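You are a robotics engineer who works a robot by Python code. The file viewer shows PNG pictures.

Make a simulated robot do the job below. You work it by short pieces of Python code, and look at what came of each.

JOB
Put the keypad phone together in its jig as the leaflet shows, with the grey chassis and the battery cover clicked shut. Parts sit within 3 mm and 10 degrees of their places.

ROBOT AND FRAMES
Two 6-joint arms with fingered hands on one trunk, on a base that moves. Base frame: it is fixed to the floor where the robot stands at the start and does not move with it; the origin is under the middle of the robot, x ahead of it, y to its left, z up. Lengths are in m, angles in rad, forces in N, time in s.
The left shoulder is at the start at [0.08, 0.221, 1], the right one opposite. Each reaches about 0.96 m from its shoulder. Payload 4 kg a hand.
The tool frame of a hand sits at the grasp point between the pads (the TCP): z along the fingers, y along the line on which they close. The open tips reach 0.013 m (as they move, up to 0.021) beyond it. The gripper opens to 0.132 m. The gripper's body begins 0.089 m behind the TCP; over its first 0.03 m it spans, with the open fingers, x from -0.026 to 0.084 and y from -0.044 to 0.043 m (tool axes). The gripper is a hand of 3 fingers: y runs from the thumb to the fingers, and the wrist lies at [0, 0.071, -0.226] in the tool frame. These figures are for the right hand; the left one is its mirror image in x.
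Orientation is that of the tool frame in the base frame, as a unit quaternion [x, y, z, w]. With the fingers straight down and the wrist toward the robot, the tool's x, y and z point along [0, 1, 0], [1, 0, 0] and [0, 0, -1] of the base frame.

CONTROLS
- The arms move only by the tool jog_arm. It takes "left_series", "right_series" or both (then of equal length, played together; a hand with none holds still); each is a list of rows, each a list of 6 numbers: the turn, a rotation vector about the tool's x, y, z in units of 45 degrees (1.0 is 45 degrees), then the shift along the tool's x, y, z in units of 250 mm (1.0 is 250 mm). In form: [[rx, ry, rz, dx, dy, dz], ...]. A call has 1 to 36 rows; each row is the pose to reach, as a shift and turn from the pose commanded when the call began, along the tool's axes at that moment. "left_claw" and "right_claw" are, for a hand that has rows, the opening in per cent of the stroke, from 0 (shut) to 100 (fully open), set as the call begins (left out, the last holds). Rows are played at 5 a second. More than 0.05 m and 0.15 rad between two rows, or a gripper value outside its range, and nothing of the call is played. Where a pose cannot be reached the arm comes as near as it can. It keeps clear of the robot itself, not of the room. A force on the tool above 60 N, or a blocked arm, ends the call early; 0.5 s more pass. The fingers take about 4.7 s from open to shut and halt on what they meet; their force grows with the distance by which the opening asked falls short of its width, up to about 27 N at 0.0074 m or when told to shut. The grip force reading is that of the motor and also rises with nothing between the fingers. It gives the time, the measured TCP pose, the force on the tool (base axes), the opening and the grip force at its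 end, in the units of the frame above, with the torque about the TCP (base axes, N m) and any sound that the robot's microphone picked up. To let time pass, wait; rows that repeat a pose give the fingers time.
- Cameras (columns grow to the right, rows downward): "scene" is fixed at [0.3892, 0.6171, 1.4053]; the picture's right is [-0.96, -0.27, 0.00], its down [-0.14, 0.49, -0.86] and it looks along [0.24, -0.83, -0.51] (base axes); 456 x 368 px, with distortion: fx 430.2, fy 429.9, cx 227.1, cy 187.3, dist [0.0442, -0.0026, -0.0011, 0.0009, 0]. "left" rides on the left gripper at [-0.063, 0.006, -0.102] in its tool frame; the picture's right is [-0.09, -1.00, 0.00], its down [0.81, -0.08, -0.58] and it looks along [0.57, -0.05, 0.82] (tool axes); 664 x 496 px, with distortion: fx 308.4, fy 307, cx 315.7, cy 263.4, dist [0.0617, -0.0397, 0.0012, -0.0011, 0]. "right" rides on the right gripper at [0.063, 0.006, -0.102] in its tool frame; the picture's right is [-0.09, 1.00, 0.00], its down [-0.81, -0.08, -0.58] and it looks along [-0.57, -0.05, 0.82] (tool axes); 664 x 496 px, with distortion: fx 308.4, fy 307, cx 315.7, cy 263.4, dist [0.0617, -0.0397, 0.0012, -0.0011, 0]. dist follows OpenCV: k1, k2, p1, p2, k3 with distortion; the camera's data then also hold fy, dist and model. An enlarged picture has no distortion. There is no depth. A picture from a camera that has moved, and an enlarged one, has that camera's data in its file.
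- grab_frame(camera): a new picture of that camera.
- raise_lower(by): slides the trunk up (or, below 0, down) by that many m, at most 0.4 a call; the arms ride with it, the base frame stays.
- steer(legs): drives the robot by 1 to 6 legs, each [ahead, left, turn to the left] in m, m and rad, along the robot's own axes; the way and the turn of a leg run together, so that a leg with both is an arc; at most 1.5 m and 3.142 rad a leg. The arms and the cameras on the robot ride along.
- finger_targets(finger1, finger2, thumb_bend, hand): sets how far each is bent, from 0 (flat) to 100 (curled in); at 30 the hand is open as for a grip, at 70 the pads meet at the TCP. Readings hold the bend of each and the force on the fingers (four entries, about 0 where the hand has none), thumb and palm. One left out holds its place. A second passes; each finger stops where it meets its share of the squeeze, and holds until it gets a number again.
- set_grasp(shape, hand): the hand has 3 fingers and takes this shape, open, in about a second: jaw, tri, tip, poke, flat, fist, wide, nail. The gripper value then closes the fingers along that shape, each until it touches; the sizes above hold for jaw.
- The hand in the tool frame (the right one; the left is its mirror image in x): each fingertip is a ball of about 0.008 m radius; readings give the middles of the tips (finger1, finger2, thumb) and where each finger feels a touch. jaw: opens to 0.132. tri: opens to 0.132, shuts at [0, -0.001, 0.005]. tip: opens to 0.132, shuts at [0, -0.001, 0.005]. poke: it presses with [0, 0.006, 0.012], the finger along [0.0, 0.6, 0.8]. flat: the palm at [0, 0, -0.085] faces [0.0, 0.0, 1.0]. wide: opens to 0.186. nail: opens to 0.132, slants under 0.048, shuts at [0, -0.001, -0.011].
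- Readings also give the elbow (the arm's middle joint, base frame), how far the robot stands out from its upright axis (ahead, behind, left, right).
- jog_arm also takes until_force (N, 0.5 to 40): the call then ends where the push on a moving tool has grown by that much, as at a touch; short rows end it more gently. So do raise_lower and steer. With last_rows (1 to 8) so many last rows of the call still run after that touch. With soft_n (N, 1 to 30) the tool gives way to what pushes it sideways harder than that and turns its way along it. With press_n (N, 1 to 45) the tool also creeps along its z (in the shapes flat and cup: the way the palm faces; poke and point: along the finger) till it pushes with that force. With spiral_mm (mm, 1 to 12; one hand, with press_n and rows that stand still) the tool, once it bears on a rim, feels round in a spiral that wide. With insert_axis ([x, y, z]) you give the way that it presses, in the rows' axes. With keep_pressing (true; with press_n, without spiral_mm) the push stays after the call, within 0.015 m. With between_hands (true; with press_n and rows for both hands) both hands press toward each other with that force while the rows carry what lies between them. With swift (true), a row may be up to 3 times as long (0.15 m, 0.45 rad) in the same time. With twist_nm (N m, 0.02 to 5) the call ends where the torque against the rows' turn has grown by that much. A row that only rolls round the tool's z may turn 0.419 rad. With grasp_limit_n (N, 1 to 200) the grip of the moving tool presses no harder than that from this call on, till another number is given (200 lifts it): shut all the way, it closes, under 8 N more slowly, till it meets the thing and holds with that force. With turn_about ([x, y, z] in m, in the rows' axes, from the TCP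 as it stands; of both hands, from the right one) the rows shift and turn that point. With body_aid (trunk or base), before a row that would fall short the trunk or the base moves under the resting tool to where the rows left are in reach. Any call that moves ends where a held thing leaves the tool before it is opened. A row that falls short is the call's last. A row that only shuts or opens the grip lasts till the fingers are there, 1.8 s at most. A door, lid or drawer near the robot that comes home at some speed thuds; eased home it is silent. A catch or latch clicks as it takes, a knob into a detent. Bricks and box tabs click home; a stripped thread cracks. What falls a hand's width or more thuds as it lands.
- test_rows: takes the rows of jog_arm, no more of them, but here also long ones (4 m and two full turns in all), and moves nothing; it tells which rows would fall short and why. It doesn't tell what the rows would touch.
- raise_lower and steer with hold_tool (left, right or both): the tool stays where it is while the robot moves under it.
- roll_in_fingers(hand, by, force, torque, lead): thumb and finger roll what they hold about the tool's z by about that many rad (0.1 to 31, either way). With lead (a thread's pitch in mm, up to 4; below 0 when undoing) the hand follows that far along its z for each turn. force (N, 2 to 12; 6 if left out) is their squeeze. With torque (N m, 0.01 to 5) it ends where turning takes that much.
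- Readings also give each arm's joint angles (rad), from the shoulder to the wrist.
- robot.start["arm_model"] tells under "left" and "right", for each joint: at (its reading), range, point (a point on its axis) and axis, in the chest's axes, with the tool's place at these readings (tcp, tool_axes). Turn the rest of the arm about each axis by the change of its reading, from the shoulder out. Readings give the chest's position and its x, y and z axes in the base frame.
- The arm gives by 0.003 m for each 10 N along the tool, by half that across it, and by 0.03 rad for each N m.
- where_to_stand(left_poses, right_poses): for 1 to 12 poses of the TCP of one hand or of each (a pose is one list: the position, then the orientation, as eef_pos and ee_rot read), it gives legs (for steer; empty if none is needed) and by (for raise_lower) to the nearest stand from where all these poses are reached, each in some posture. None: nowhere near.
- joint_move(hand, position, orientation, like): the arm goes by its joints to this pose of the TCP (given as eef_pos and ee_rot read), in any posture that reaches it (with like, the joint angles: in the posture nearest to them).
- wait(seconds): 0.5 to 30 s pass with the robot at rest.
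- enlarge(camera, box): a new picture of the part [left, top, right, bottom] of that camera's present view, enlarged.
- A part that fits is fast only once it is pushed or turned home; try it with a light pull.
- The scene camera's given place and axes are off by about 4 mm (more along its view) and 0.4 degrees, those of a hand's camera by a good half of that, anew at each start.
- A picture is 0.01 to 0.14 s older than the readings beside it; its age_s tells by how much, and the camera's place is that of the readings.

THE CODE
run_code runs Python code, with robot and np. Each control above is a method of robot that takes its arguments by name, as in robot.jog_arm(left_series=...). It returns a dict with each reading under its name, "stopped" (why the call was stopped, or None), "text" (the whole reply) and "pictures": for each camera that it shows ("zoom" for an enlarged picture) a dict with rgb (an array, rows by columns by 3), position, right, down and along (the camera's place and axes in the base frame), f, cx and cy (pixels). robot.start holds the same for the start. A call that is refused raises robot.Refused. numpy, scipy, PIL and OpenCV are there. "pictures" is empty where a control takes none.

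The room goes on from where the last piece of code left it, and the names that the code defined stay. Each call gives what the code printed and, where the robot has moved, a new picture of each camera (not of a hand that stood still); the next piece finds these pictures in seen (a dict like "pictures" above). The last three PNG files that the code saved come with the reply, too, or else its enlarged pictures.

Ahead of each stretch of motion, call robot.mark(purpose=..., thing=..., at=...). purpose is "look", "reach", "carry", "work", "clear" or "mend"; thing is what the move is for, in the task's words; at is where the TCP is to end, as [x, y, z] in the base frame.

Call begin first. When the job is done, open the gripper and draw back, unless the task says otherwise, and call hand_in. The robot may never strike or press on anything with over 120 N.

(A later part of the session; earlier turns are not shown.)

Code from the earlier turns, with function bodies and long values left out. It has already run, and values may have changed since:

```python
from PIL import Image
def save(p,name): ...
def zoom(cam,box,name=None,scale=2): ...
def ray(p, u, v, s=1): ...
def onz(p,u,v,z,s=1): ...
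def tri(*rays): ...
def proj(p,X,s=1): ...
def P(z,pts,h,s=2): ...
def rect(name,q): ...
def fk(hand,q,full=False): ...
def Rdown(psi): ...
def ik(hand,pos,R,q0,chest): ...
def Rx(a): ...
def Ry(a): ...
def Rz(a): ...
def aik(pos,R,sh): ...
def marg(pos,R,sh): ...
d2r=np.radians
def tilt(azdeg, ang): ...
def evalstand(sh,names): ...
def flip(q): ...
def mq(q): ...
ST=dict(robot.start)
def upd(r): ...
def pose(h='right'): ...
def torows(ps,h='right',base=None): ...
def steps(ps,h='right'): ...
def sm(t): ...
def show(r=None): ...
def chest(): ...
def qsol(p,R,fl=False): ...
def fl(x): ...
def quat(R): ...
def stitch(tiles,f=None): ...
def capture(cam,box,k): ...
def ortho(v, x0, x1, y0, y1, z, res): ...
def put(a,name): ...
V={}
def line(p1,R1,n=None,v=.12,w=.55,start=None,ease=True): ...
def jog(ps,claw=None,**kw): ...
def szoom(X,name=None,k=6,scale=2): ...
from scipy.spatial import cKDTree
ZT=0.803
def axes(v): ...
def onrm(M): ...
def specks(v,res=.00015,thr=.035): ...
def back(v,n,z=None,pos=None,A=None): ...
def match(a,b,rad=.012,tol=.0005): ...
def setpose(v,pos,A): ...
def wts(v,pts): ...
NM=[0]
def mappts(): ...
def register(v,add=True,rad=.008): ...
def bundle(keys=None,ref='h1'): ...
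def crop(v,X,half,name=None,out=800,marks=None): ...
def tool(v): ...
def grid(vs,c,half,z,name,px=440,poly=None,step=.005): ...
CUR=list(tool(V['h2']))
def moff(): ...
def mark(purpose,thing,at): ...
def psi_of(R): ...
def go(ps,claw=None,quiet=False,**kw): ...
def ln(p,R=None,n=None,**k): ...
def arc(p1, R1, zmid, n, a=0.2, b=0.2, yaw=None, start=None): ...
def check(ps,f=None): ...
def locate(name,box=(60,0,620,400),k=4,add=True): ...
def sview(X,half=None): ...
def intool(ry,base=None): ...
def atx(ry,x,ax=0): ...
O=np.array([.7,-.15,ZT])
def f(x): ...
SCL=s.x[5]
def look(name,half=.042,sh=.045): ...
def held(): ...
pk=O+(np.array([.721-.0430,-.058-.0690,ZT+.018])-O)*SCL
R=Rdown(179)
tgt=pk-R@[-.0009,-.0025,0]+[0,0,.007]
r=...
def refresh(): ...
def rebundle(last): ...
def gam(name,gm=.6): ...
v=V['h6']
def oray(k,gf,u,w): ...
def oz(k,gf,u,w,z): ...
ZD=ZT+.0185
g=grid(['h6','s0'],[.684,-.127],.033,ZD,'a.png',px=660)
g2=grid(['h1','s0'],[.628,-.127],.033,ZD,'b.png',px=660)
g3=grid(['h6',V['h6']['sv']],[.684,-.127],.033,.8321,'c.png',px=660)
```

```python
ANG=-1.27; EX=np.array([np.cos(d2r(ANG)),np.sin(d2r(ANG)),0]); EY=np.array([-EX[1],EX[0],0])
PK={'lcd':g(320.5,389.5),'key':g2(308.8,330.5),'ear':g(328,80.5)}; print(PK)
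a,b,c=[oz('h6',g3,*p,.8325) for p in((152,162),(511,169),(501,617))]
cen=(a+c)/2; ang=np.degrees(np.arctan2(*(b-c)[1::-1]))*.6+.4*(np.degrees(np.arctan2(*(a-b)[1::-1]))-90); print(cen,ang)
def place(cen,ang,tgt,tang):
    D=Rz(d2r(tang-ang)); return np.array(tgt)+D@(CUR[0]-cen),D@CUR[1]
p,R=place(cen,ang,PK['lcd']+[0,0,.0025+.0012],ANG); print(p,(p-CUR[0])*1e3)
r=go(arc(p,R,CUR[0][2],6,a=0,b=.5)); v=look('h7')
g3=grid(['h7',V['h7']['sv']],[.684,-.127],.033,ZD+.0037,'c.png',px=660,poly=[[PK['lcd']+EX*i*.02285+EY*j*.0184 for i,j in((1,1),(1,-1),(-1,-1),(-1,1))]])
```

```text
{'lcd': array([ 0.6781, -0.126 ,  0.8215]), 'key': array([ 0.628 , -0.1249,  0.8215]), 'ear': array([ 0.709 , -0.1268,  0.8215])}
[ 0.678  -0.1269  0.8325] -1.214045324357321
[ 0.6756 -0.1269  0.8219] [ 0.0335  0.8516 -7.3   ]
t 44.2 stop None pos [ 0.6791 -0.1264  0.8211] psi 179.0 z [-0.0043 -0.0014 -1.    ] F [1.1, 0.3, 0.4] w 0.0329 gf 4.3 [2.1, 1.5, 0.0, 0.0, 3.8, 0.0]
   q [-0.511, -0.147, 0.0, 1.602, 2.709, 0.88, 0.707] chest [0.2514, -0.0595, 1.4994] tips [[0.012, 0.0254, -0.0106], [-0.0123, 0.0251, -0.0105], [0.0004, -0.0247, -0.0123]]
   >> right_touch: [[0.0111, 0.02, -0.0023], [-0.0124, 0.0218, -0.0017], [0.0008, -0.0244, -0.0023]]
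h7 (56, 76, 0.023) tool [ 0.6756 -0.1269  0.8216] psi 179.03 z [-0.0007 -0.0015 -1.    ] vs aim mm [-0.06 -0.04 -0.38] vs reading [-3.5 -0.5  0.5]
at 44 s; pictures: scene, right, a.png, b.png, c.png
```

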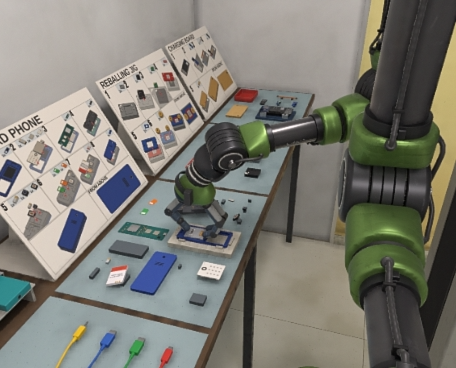

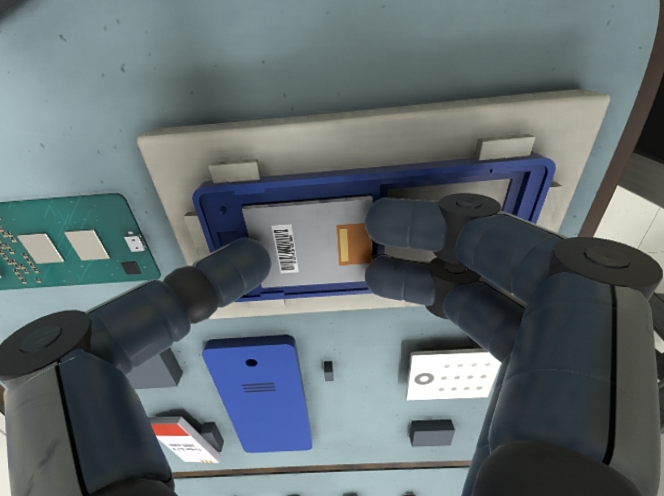

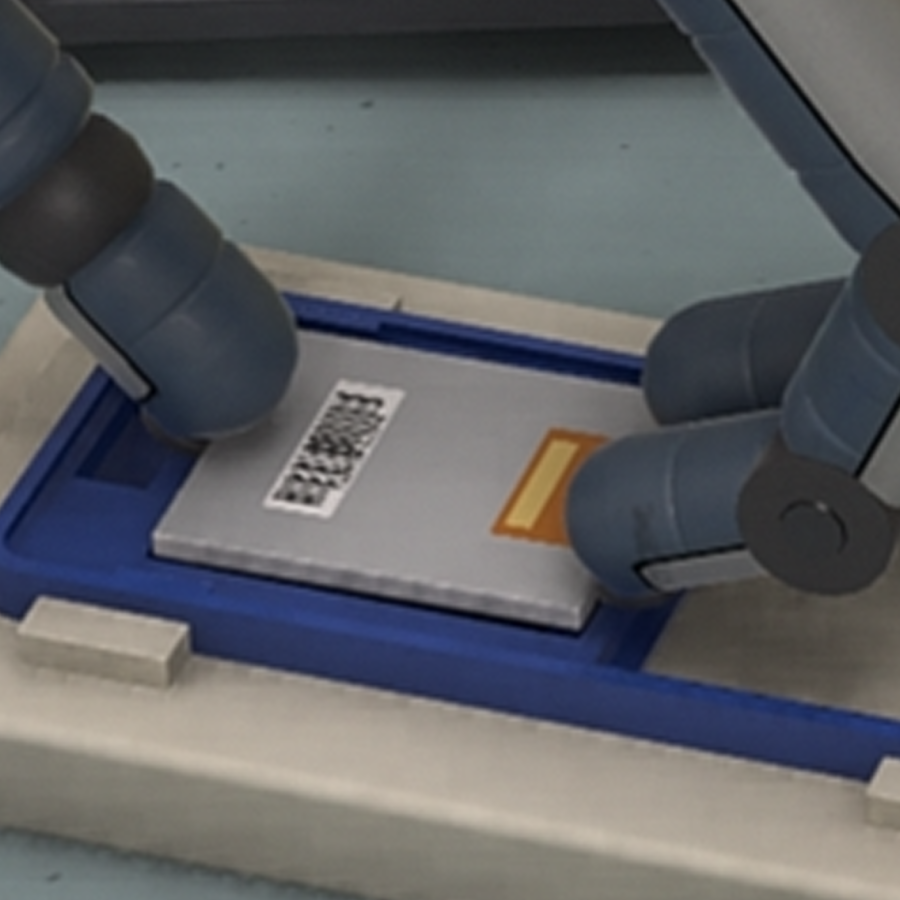

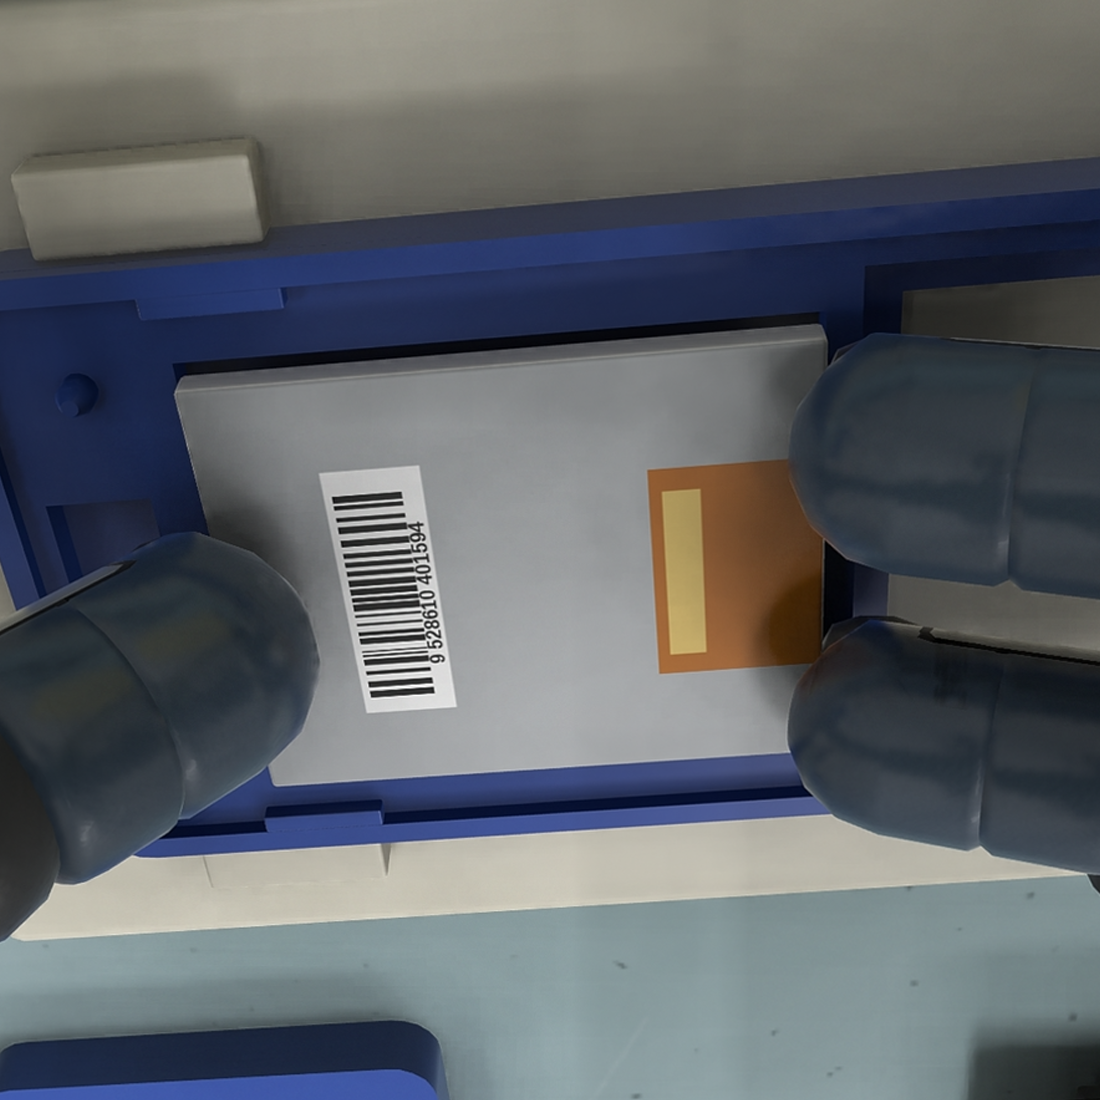

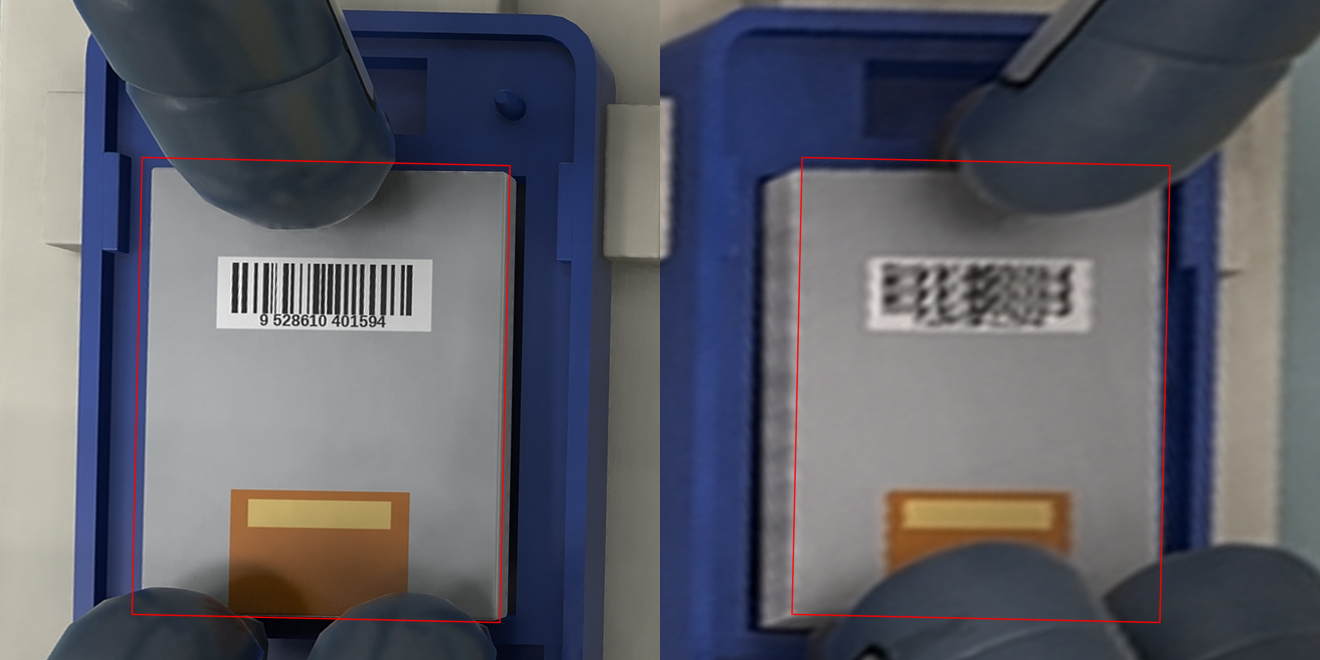

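```python
r=go(ln(CUR[0]+[.0001,0,-.0019],None,n=3))
if abs(ST['right_force'][2])<2.5 and held():
    mark('clear','display',CUR[0]+[0,0,.02])
    r=go([tuple(CUR)]*4+ln(CUR[0]+[0,0,.02],None,n=5),claw=33); v=look('h8',.055)
```

```text
t 45.0 stop None pos [ 0.6786 -0.1261  0.8191] psi 179.0 z [-0.0043 -0.0014 -1.    ] F [0.4, 0.5, -0.6] w 0.0329 gf 4.1 [2.0, 1.4, 0.0, 0.0, 3.8, 0.1]
   q [-0.513, -0.145, 0.0, 1.597, 2.705, 0.876, 0.71] chest [0.2514, -0.0595, 1.4994] tips [[0.012, 0.0254, -0.0106], [-0.0123, 0.0251, -0.0105], [0.0004, -0.0247, -0.0123]]
   >> right_touch: [[0.0108, 0.0198, -0.003], [-0.0119, 0.0205, -0.0022], [0.0009, -0.0243, -0.0015]]
t 47.9 stop None pos [ 0.6803 -0.1259  0.8373] psi 179.0 z [-0.0043 -0.0014 -1.    ] F [-0.3, -0.5, 0.2] w 0.0435 gf 0.0 [0.0, 0.0, 0.1, 0.0, 0.0, 0.1]
   q [-0.511, -0.154, 0.0, 1.66, 2.724, 0.925, 0.681] chest [0.2514, -0.0595, 1.4994] tips [[0.0121, 0.0305, -0.0097], [-0.0118, 0.0293, -0.0114], [-0.0011, -0.0302, -0.0118]]
h8 (91, 118, 0.029) tool [ 0.6763 -0.1266  0.8387] psi 179.01 z [-0.0006 -0.0013 -1.    ] vs aim mm [ 0.63  0.33 -0.98] vs reading [-4.  -0.7  1.4]
at 48 s; pictures: scene, right, a.png, b.png
```

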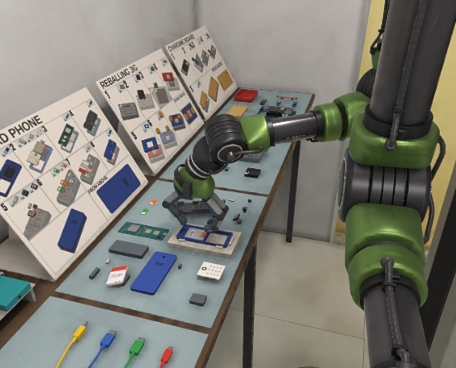

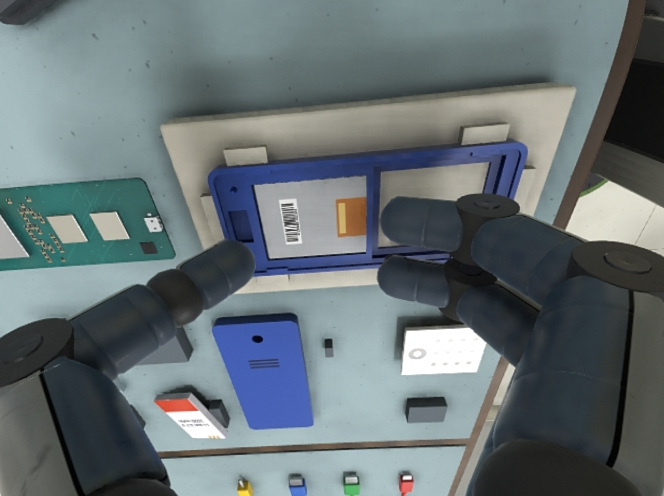

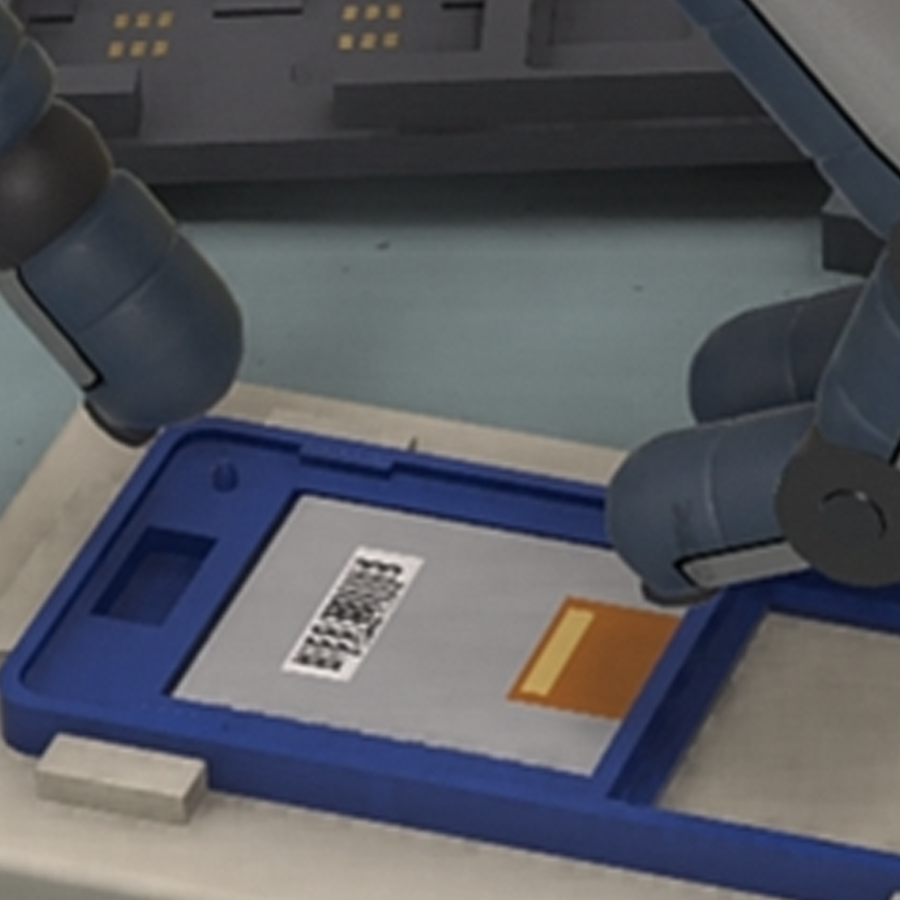

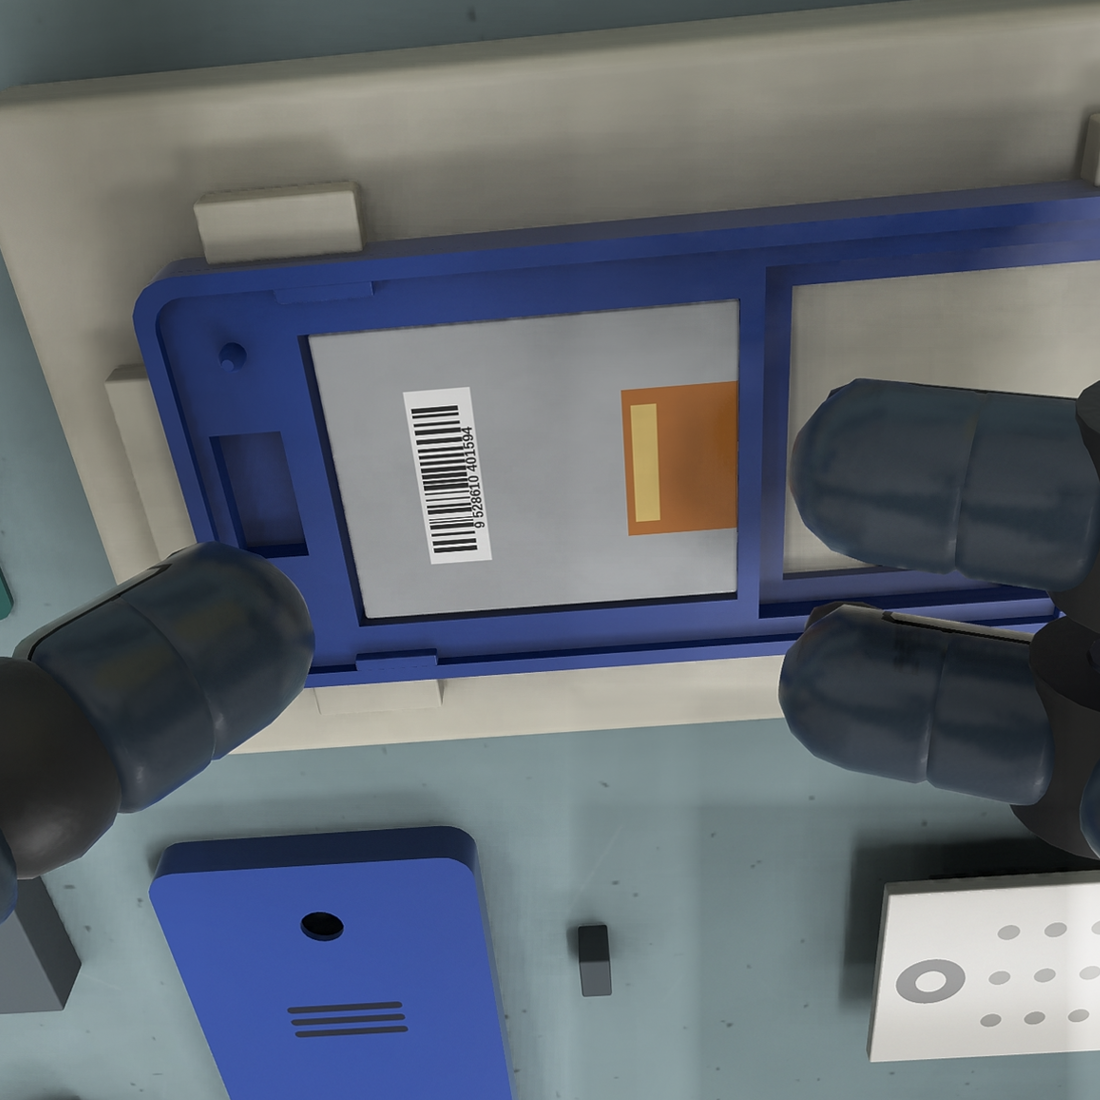

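```python
g=grid(['h8','s0'],[.608,-.024],.033,ZT+.011,'a.png',px=660); c=crop(V['h8'],[.608,-.035,ZT+.008],.032,'b.png',900); gam('b.png',.8)
```

```text
at 48 s; pictures: a.png, b.png
```

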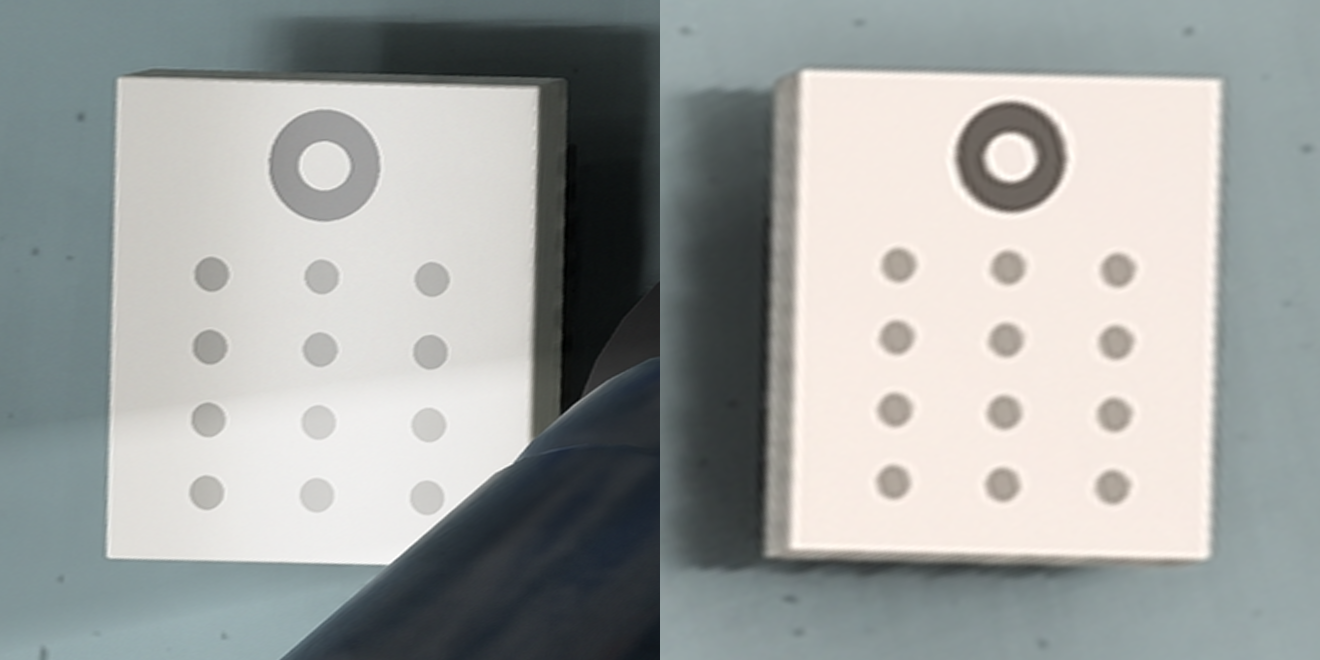

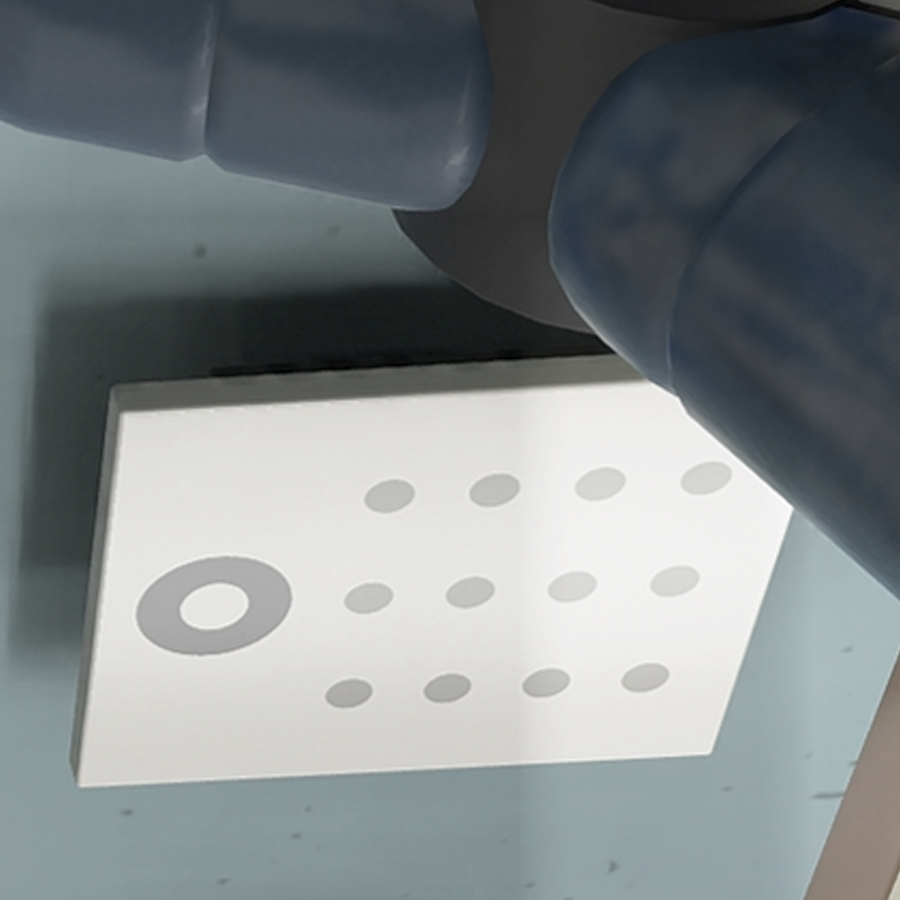

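```python
for a,b in (((325,166),(1011,157)),((206.5,493),(893.5,482)),((427,497),(1113,487))): print(tri(oray('h8',g,*a),oray('s0',g,*b)))
ZK=ZT+.0121
a,b,c=[oz('h8',g,*p,ZK) for p in((540,86),(117,77),(107,558))]; KEY=(a+c)/2; print(KEY,np.linalg.norm(a-b),np.linalg.norm(b-c),np.degrees(np.arctan2(*(b-c)[1::-1])))
R=Rdown(178.75); pk=KEY-R@[0,-.0025,-.0032]
ps=arc(pk,R,CUR[0][2],14,a=0,b=.33)
if check(ps):
    mark('reach','keypad',pk); r=go(ps); v=look('h9')
```

```text
(array([ 0.6248, -0.0249,  0.8151]), [3.4559477667841945e-05, 3.455947766791809e-05])
(array([ 0.5924, -0.0132,  0.8151]), [1.9693836220814953e-05, 1.9693836221037228e-05])
(array([ 0.592 , -0.0351,  0.8151]), [3.736102241916783e-05, 3.736102241937071e-05])
[ 0.6093 -0.0248  0.8151] 0.04194192273745016 0.04769233678967644 -1.1910088724417789
step 0.016 0.001 margins [0.14, 0.16, 0.18, 0.2, 0.23, 0.26, 0.28, 0.3, 0.32, 0.33, 0.34, 0.34, 0.34, 0.35, 0.35] [-0.8914 -0.1117  0.      1.5416  2.5164  1.0539  1.1239]
every row is in reach
t 51.1 stop None pos [ 0.6092 -0.0258  0.8119] psi 179.0 z [-0.0043 -0.0014 -1.    ] F [0.0, 0.0, -0.3] w 0.0435 gf 0.1 [0.1, 0.0, 0.0, 0.1, 0.1, 0.0]
   q [-0.89, -0.106, 0.0, 1.538, 2.52, 1.049, 1.117] chest [0.2513, -0.0592, 1.4994] tips [[0.0121, 0.0305, -0.0097], [-0.0118, 0.0293, -0.0114], [-0.0011, -0.0302, -0.0118]]
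h9 (66, 93, 0.043) tool [ 0.6069 -0.0252  0.8126] psi 179.01 z [-0.0004 -0.0009 -1.    ] vs aim mm [ 0.08 -0.45  0.68] vs reading [-2.3  0.6  0.7]
at 51 s; pictures: scene, right, a.png, b.png
```

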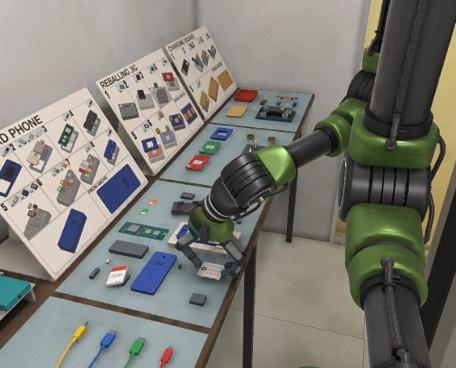

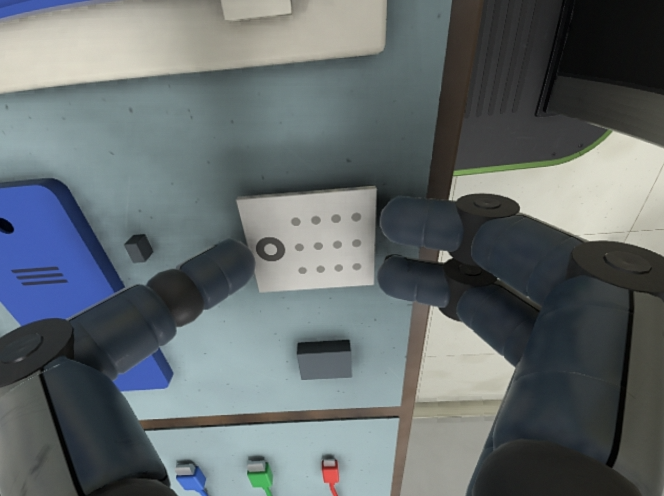

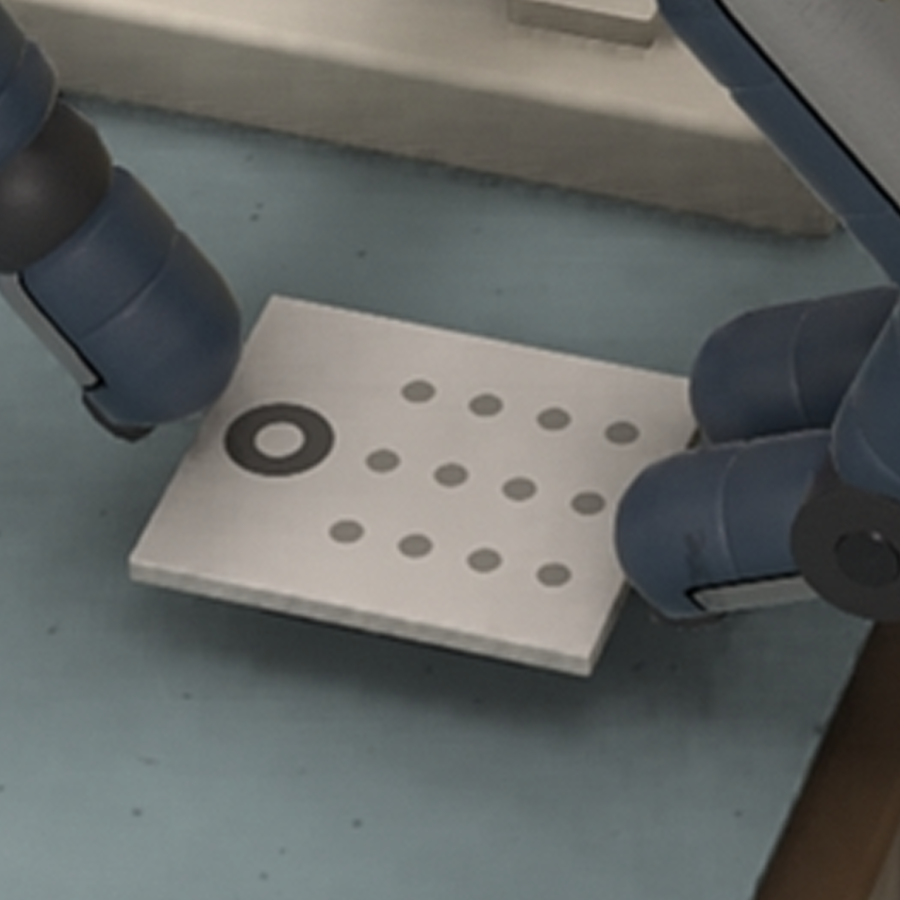

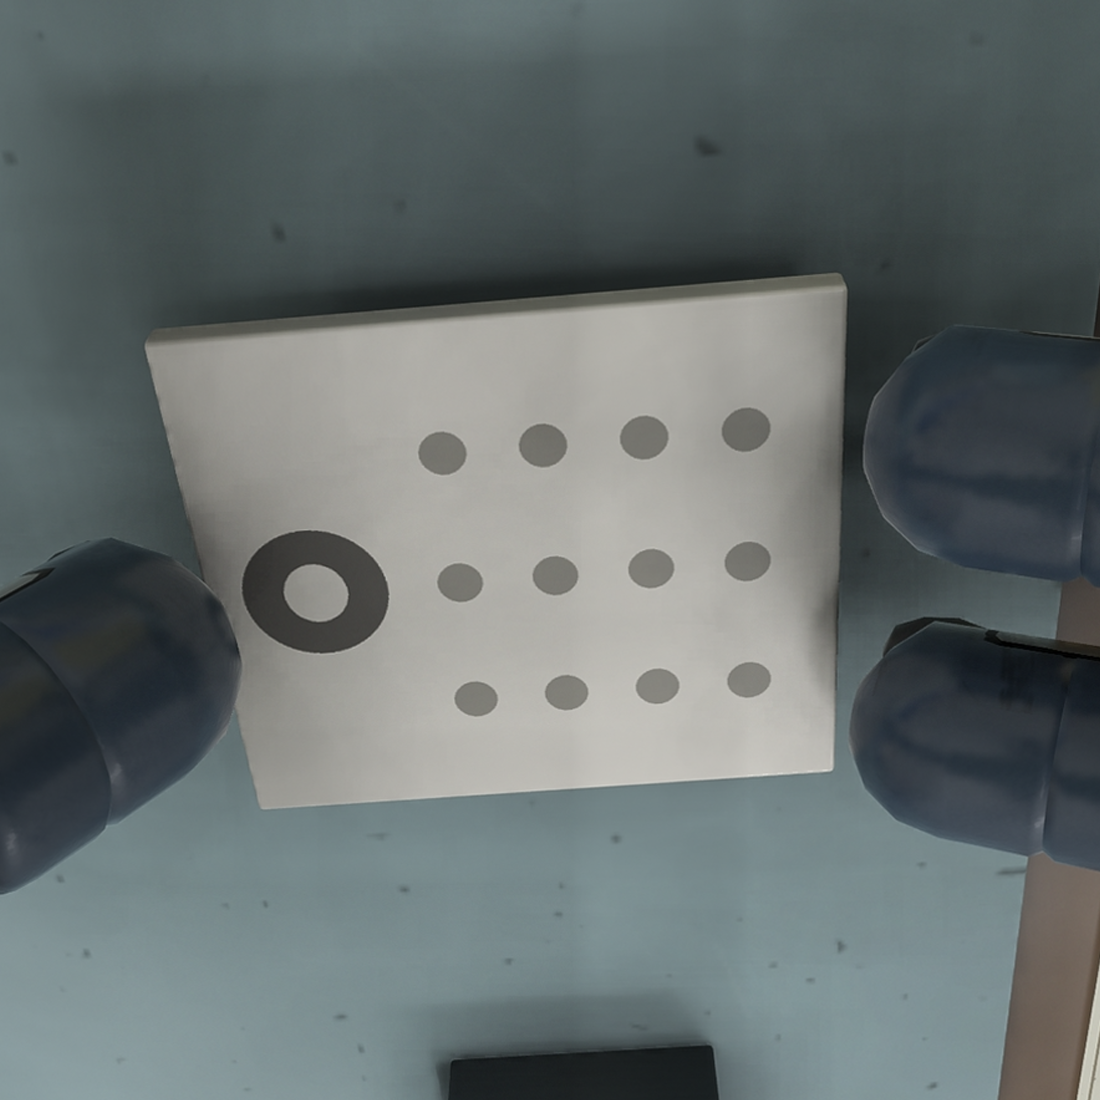

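```python
p=np.array([CUR[0][0],CUR[0][1],.8118])
r=go([(p,CUR[1])]*4,claw=0,grasp_limit_n=4); v=look('h10')
```

```text
t 53.5 stop None pos [ 0.6099 -0.024   0.8107] psi 179.0 z [-0.0043 -0.0014 -1.    ] F [0.8, -0.4, 0.5] w 0.0002 gf 3.8 [0.0, 0.0, 0.1, 0.1, 0.1, 0.0]
   q [-0.892, -0.106, 0.0, 1.536, 2.519, 1.049, 1.121] chest [0.2513, -0.0592, 1.4994] tips [[0.0112, 0.005, -0.0111], [-0.0117, 0.0063, -0.0121], [0.0004, -0.0051, -0.0129]]
   >> right_mean force: [-0.02, 0.03, 0.22]
h10 (74, 92, 0.029) tool [ 0.6061 -0.0245  0.8121] psi 179.02 z [-0.0002 -0.0008 -1.    ] vs aim mm [-0.78  0.65  0.26] vs reading [-3.8 -0.5  1.4]
at 54 s; pictures: scene, right, a.png, b.png
```

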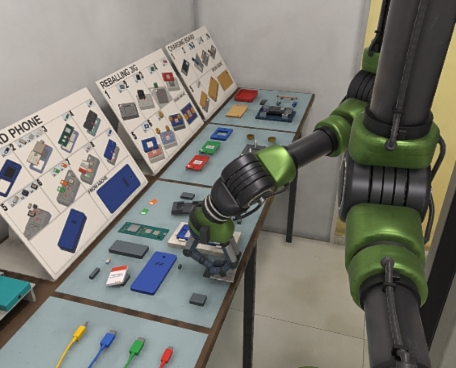

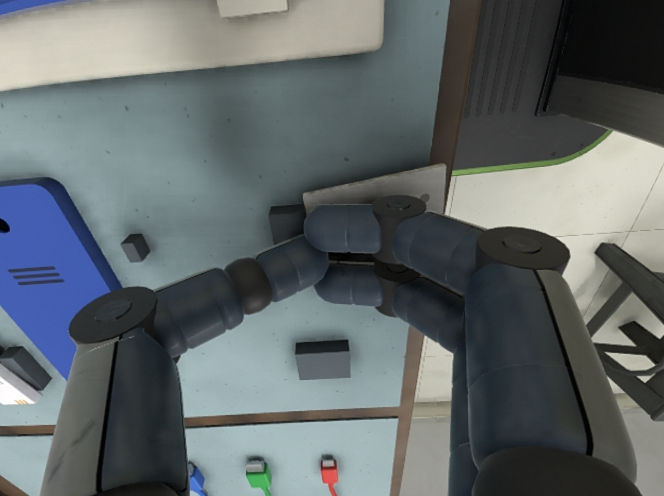

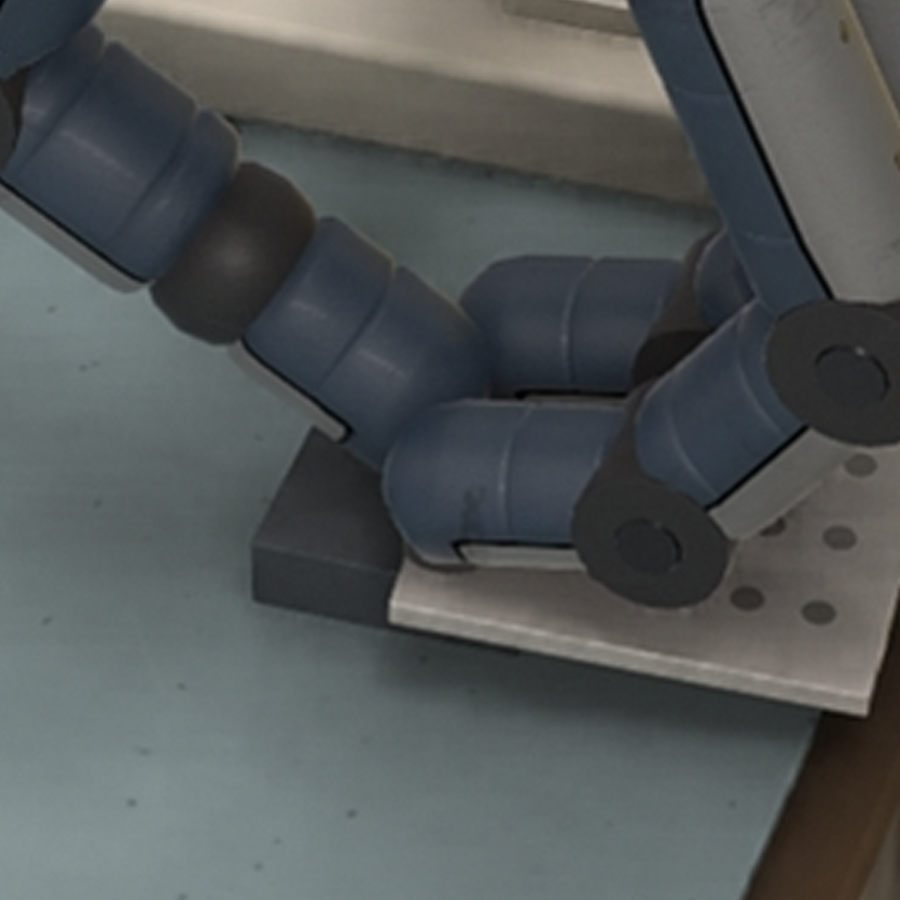

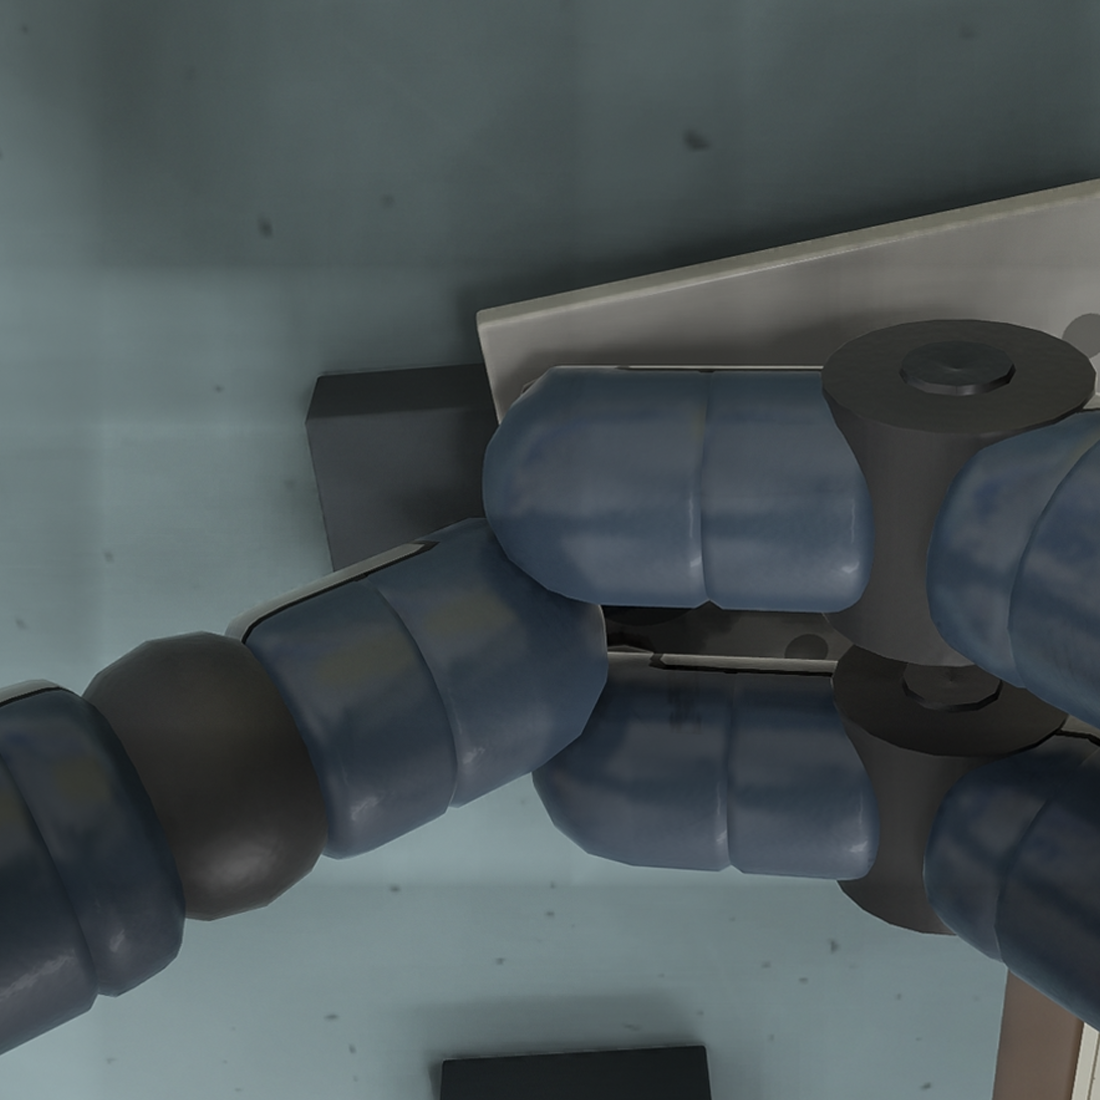

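```python
v=V['h10']; v['sv']=sview([.59,-.025,.815],50)
g=grid(['h10',v['sv']],[.594,-.026],.036,ZK,'c.png',px=660); gam('c.png',.7)
c1=crop(v['sv'],[.592,-.02,.815],.04,'a.png',1100)
c2=crop(V['h9']['sv'],tool(V['h9'])[0]+[0,0,.005],.045,'b.png',1300); gam('b.png',.7)
```

```text
at 54 s; pictures: c.png, a.png, b.png
```

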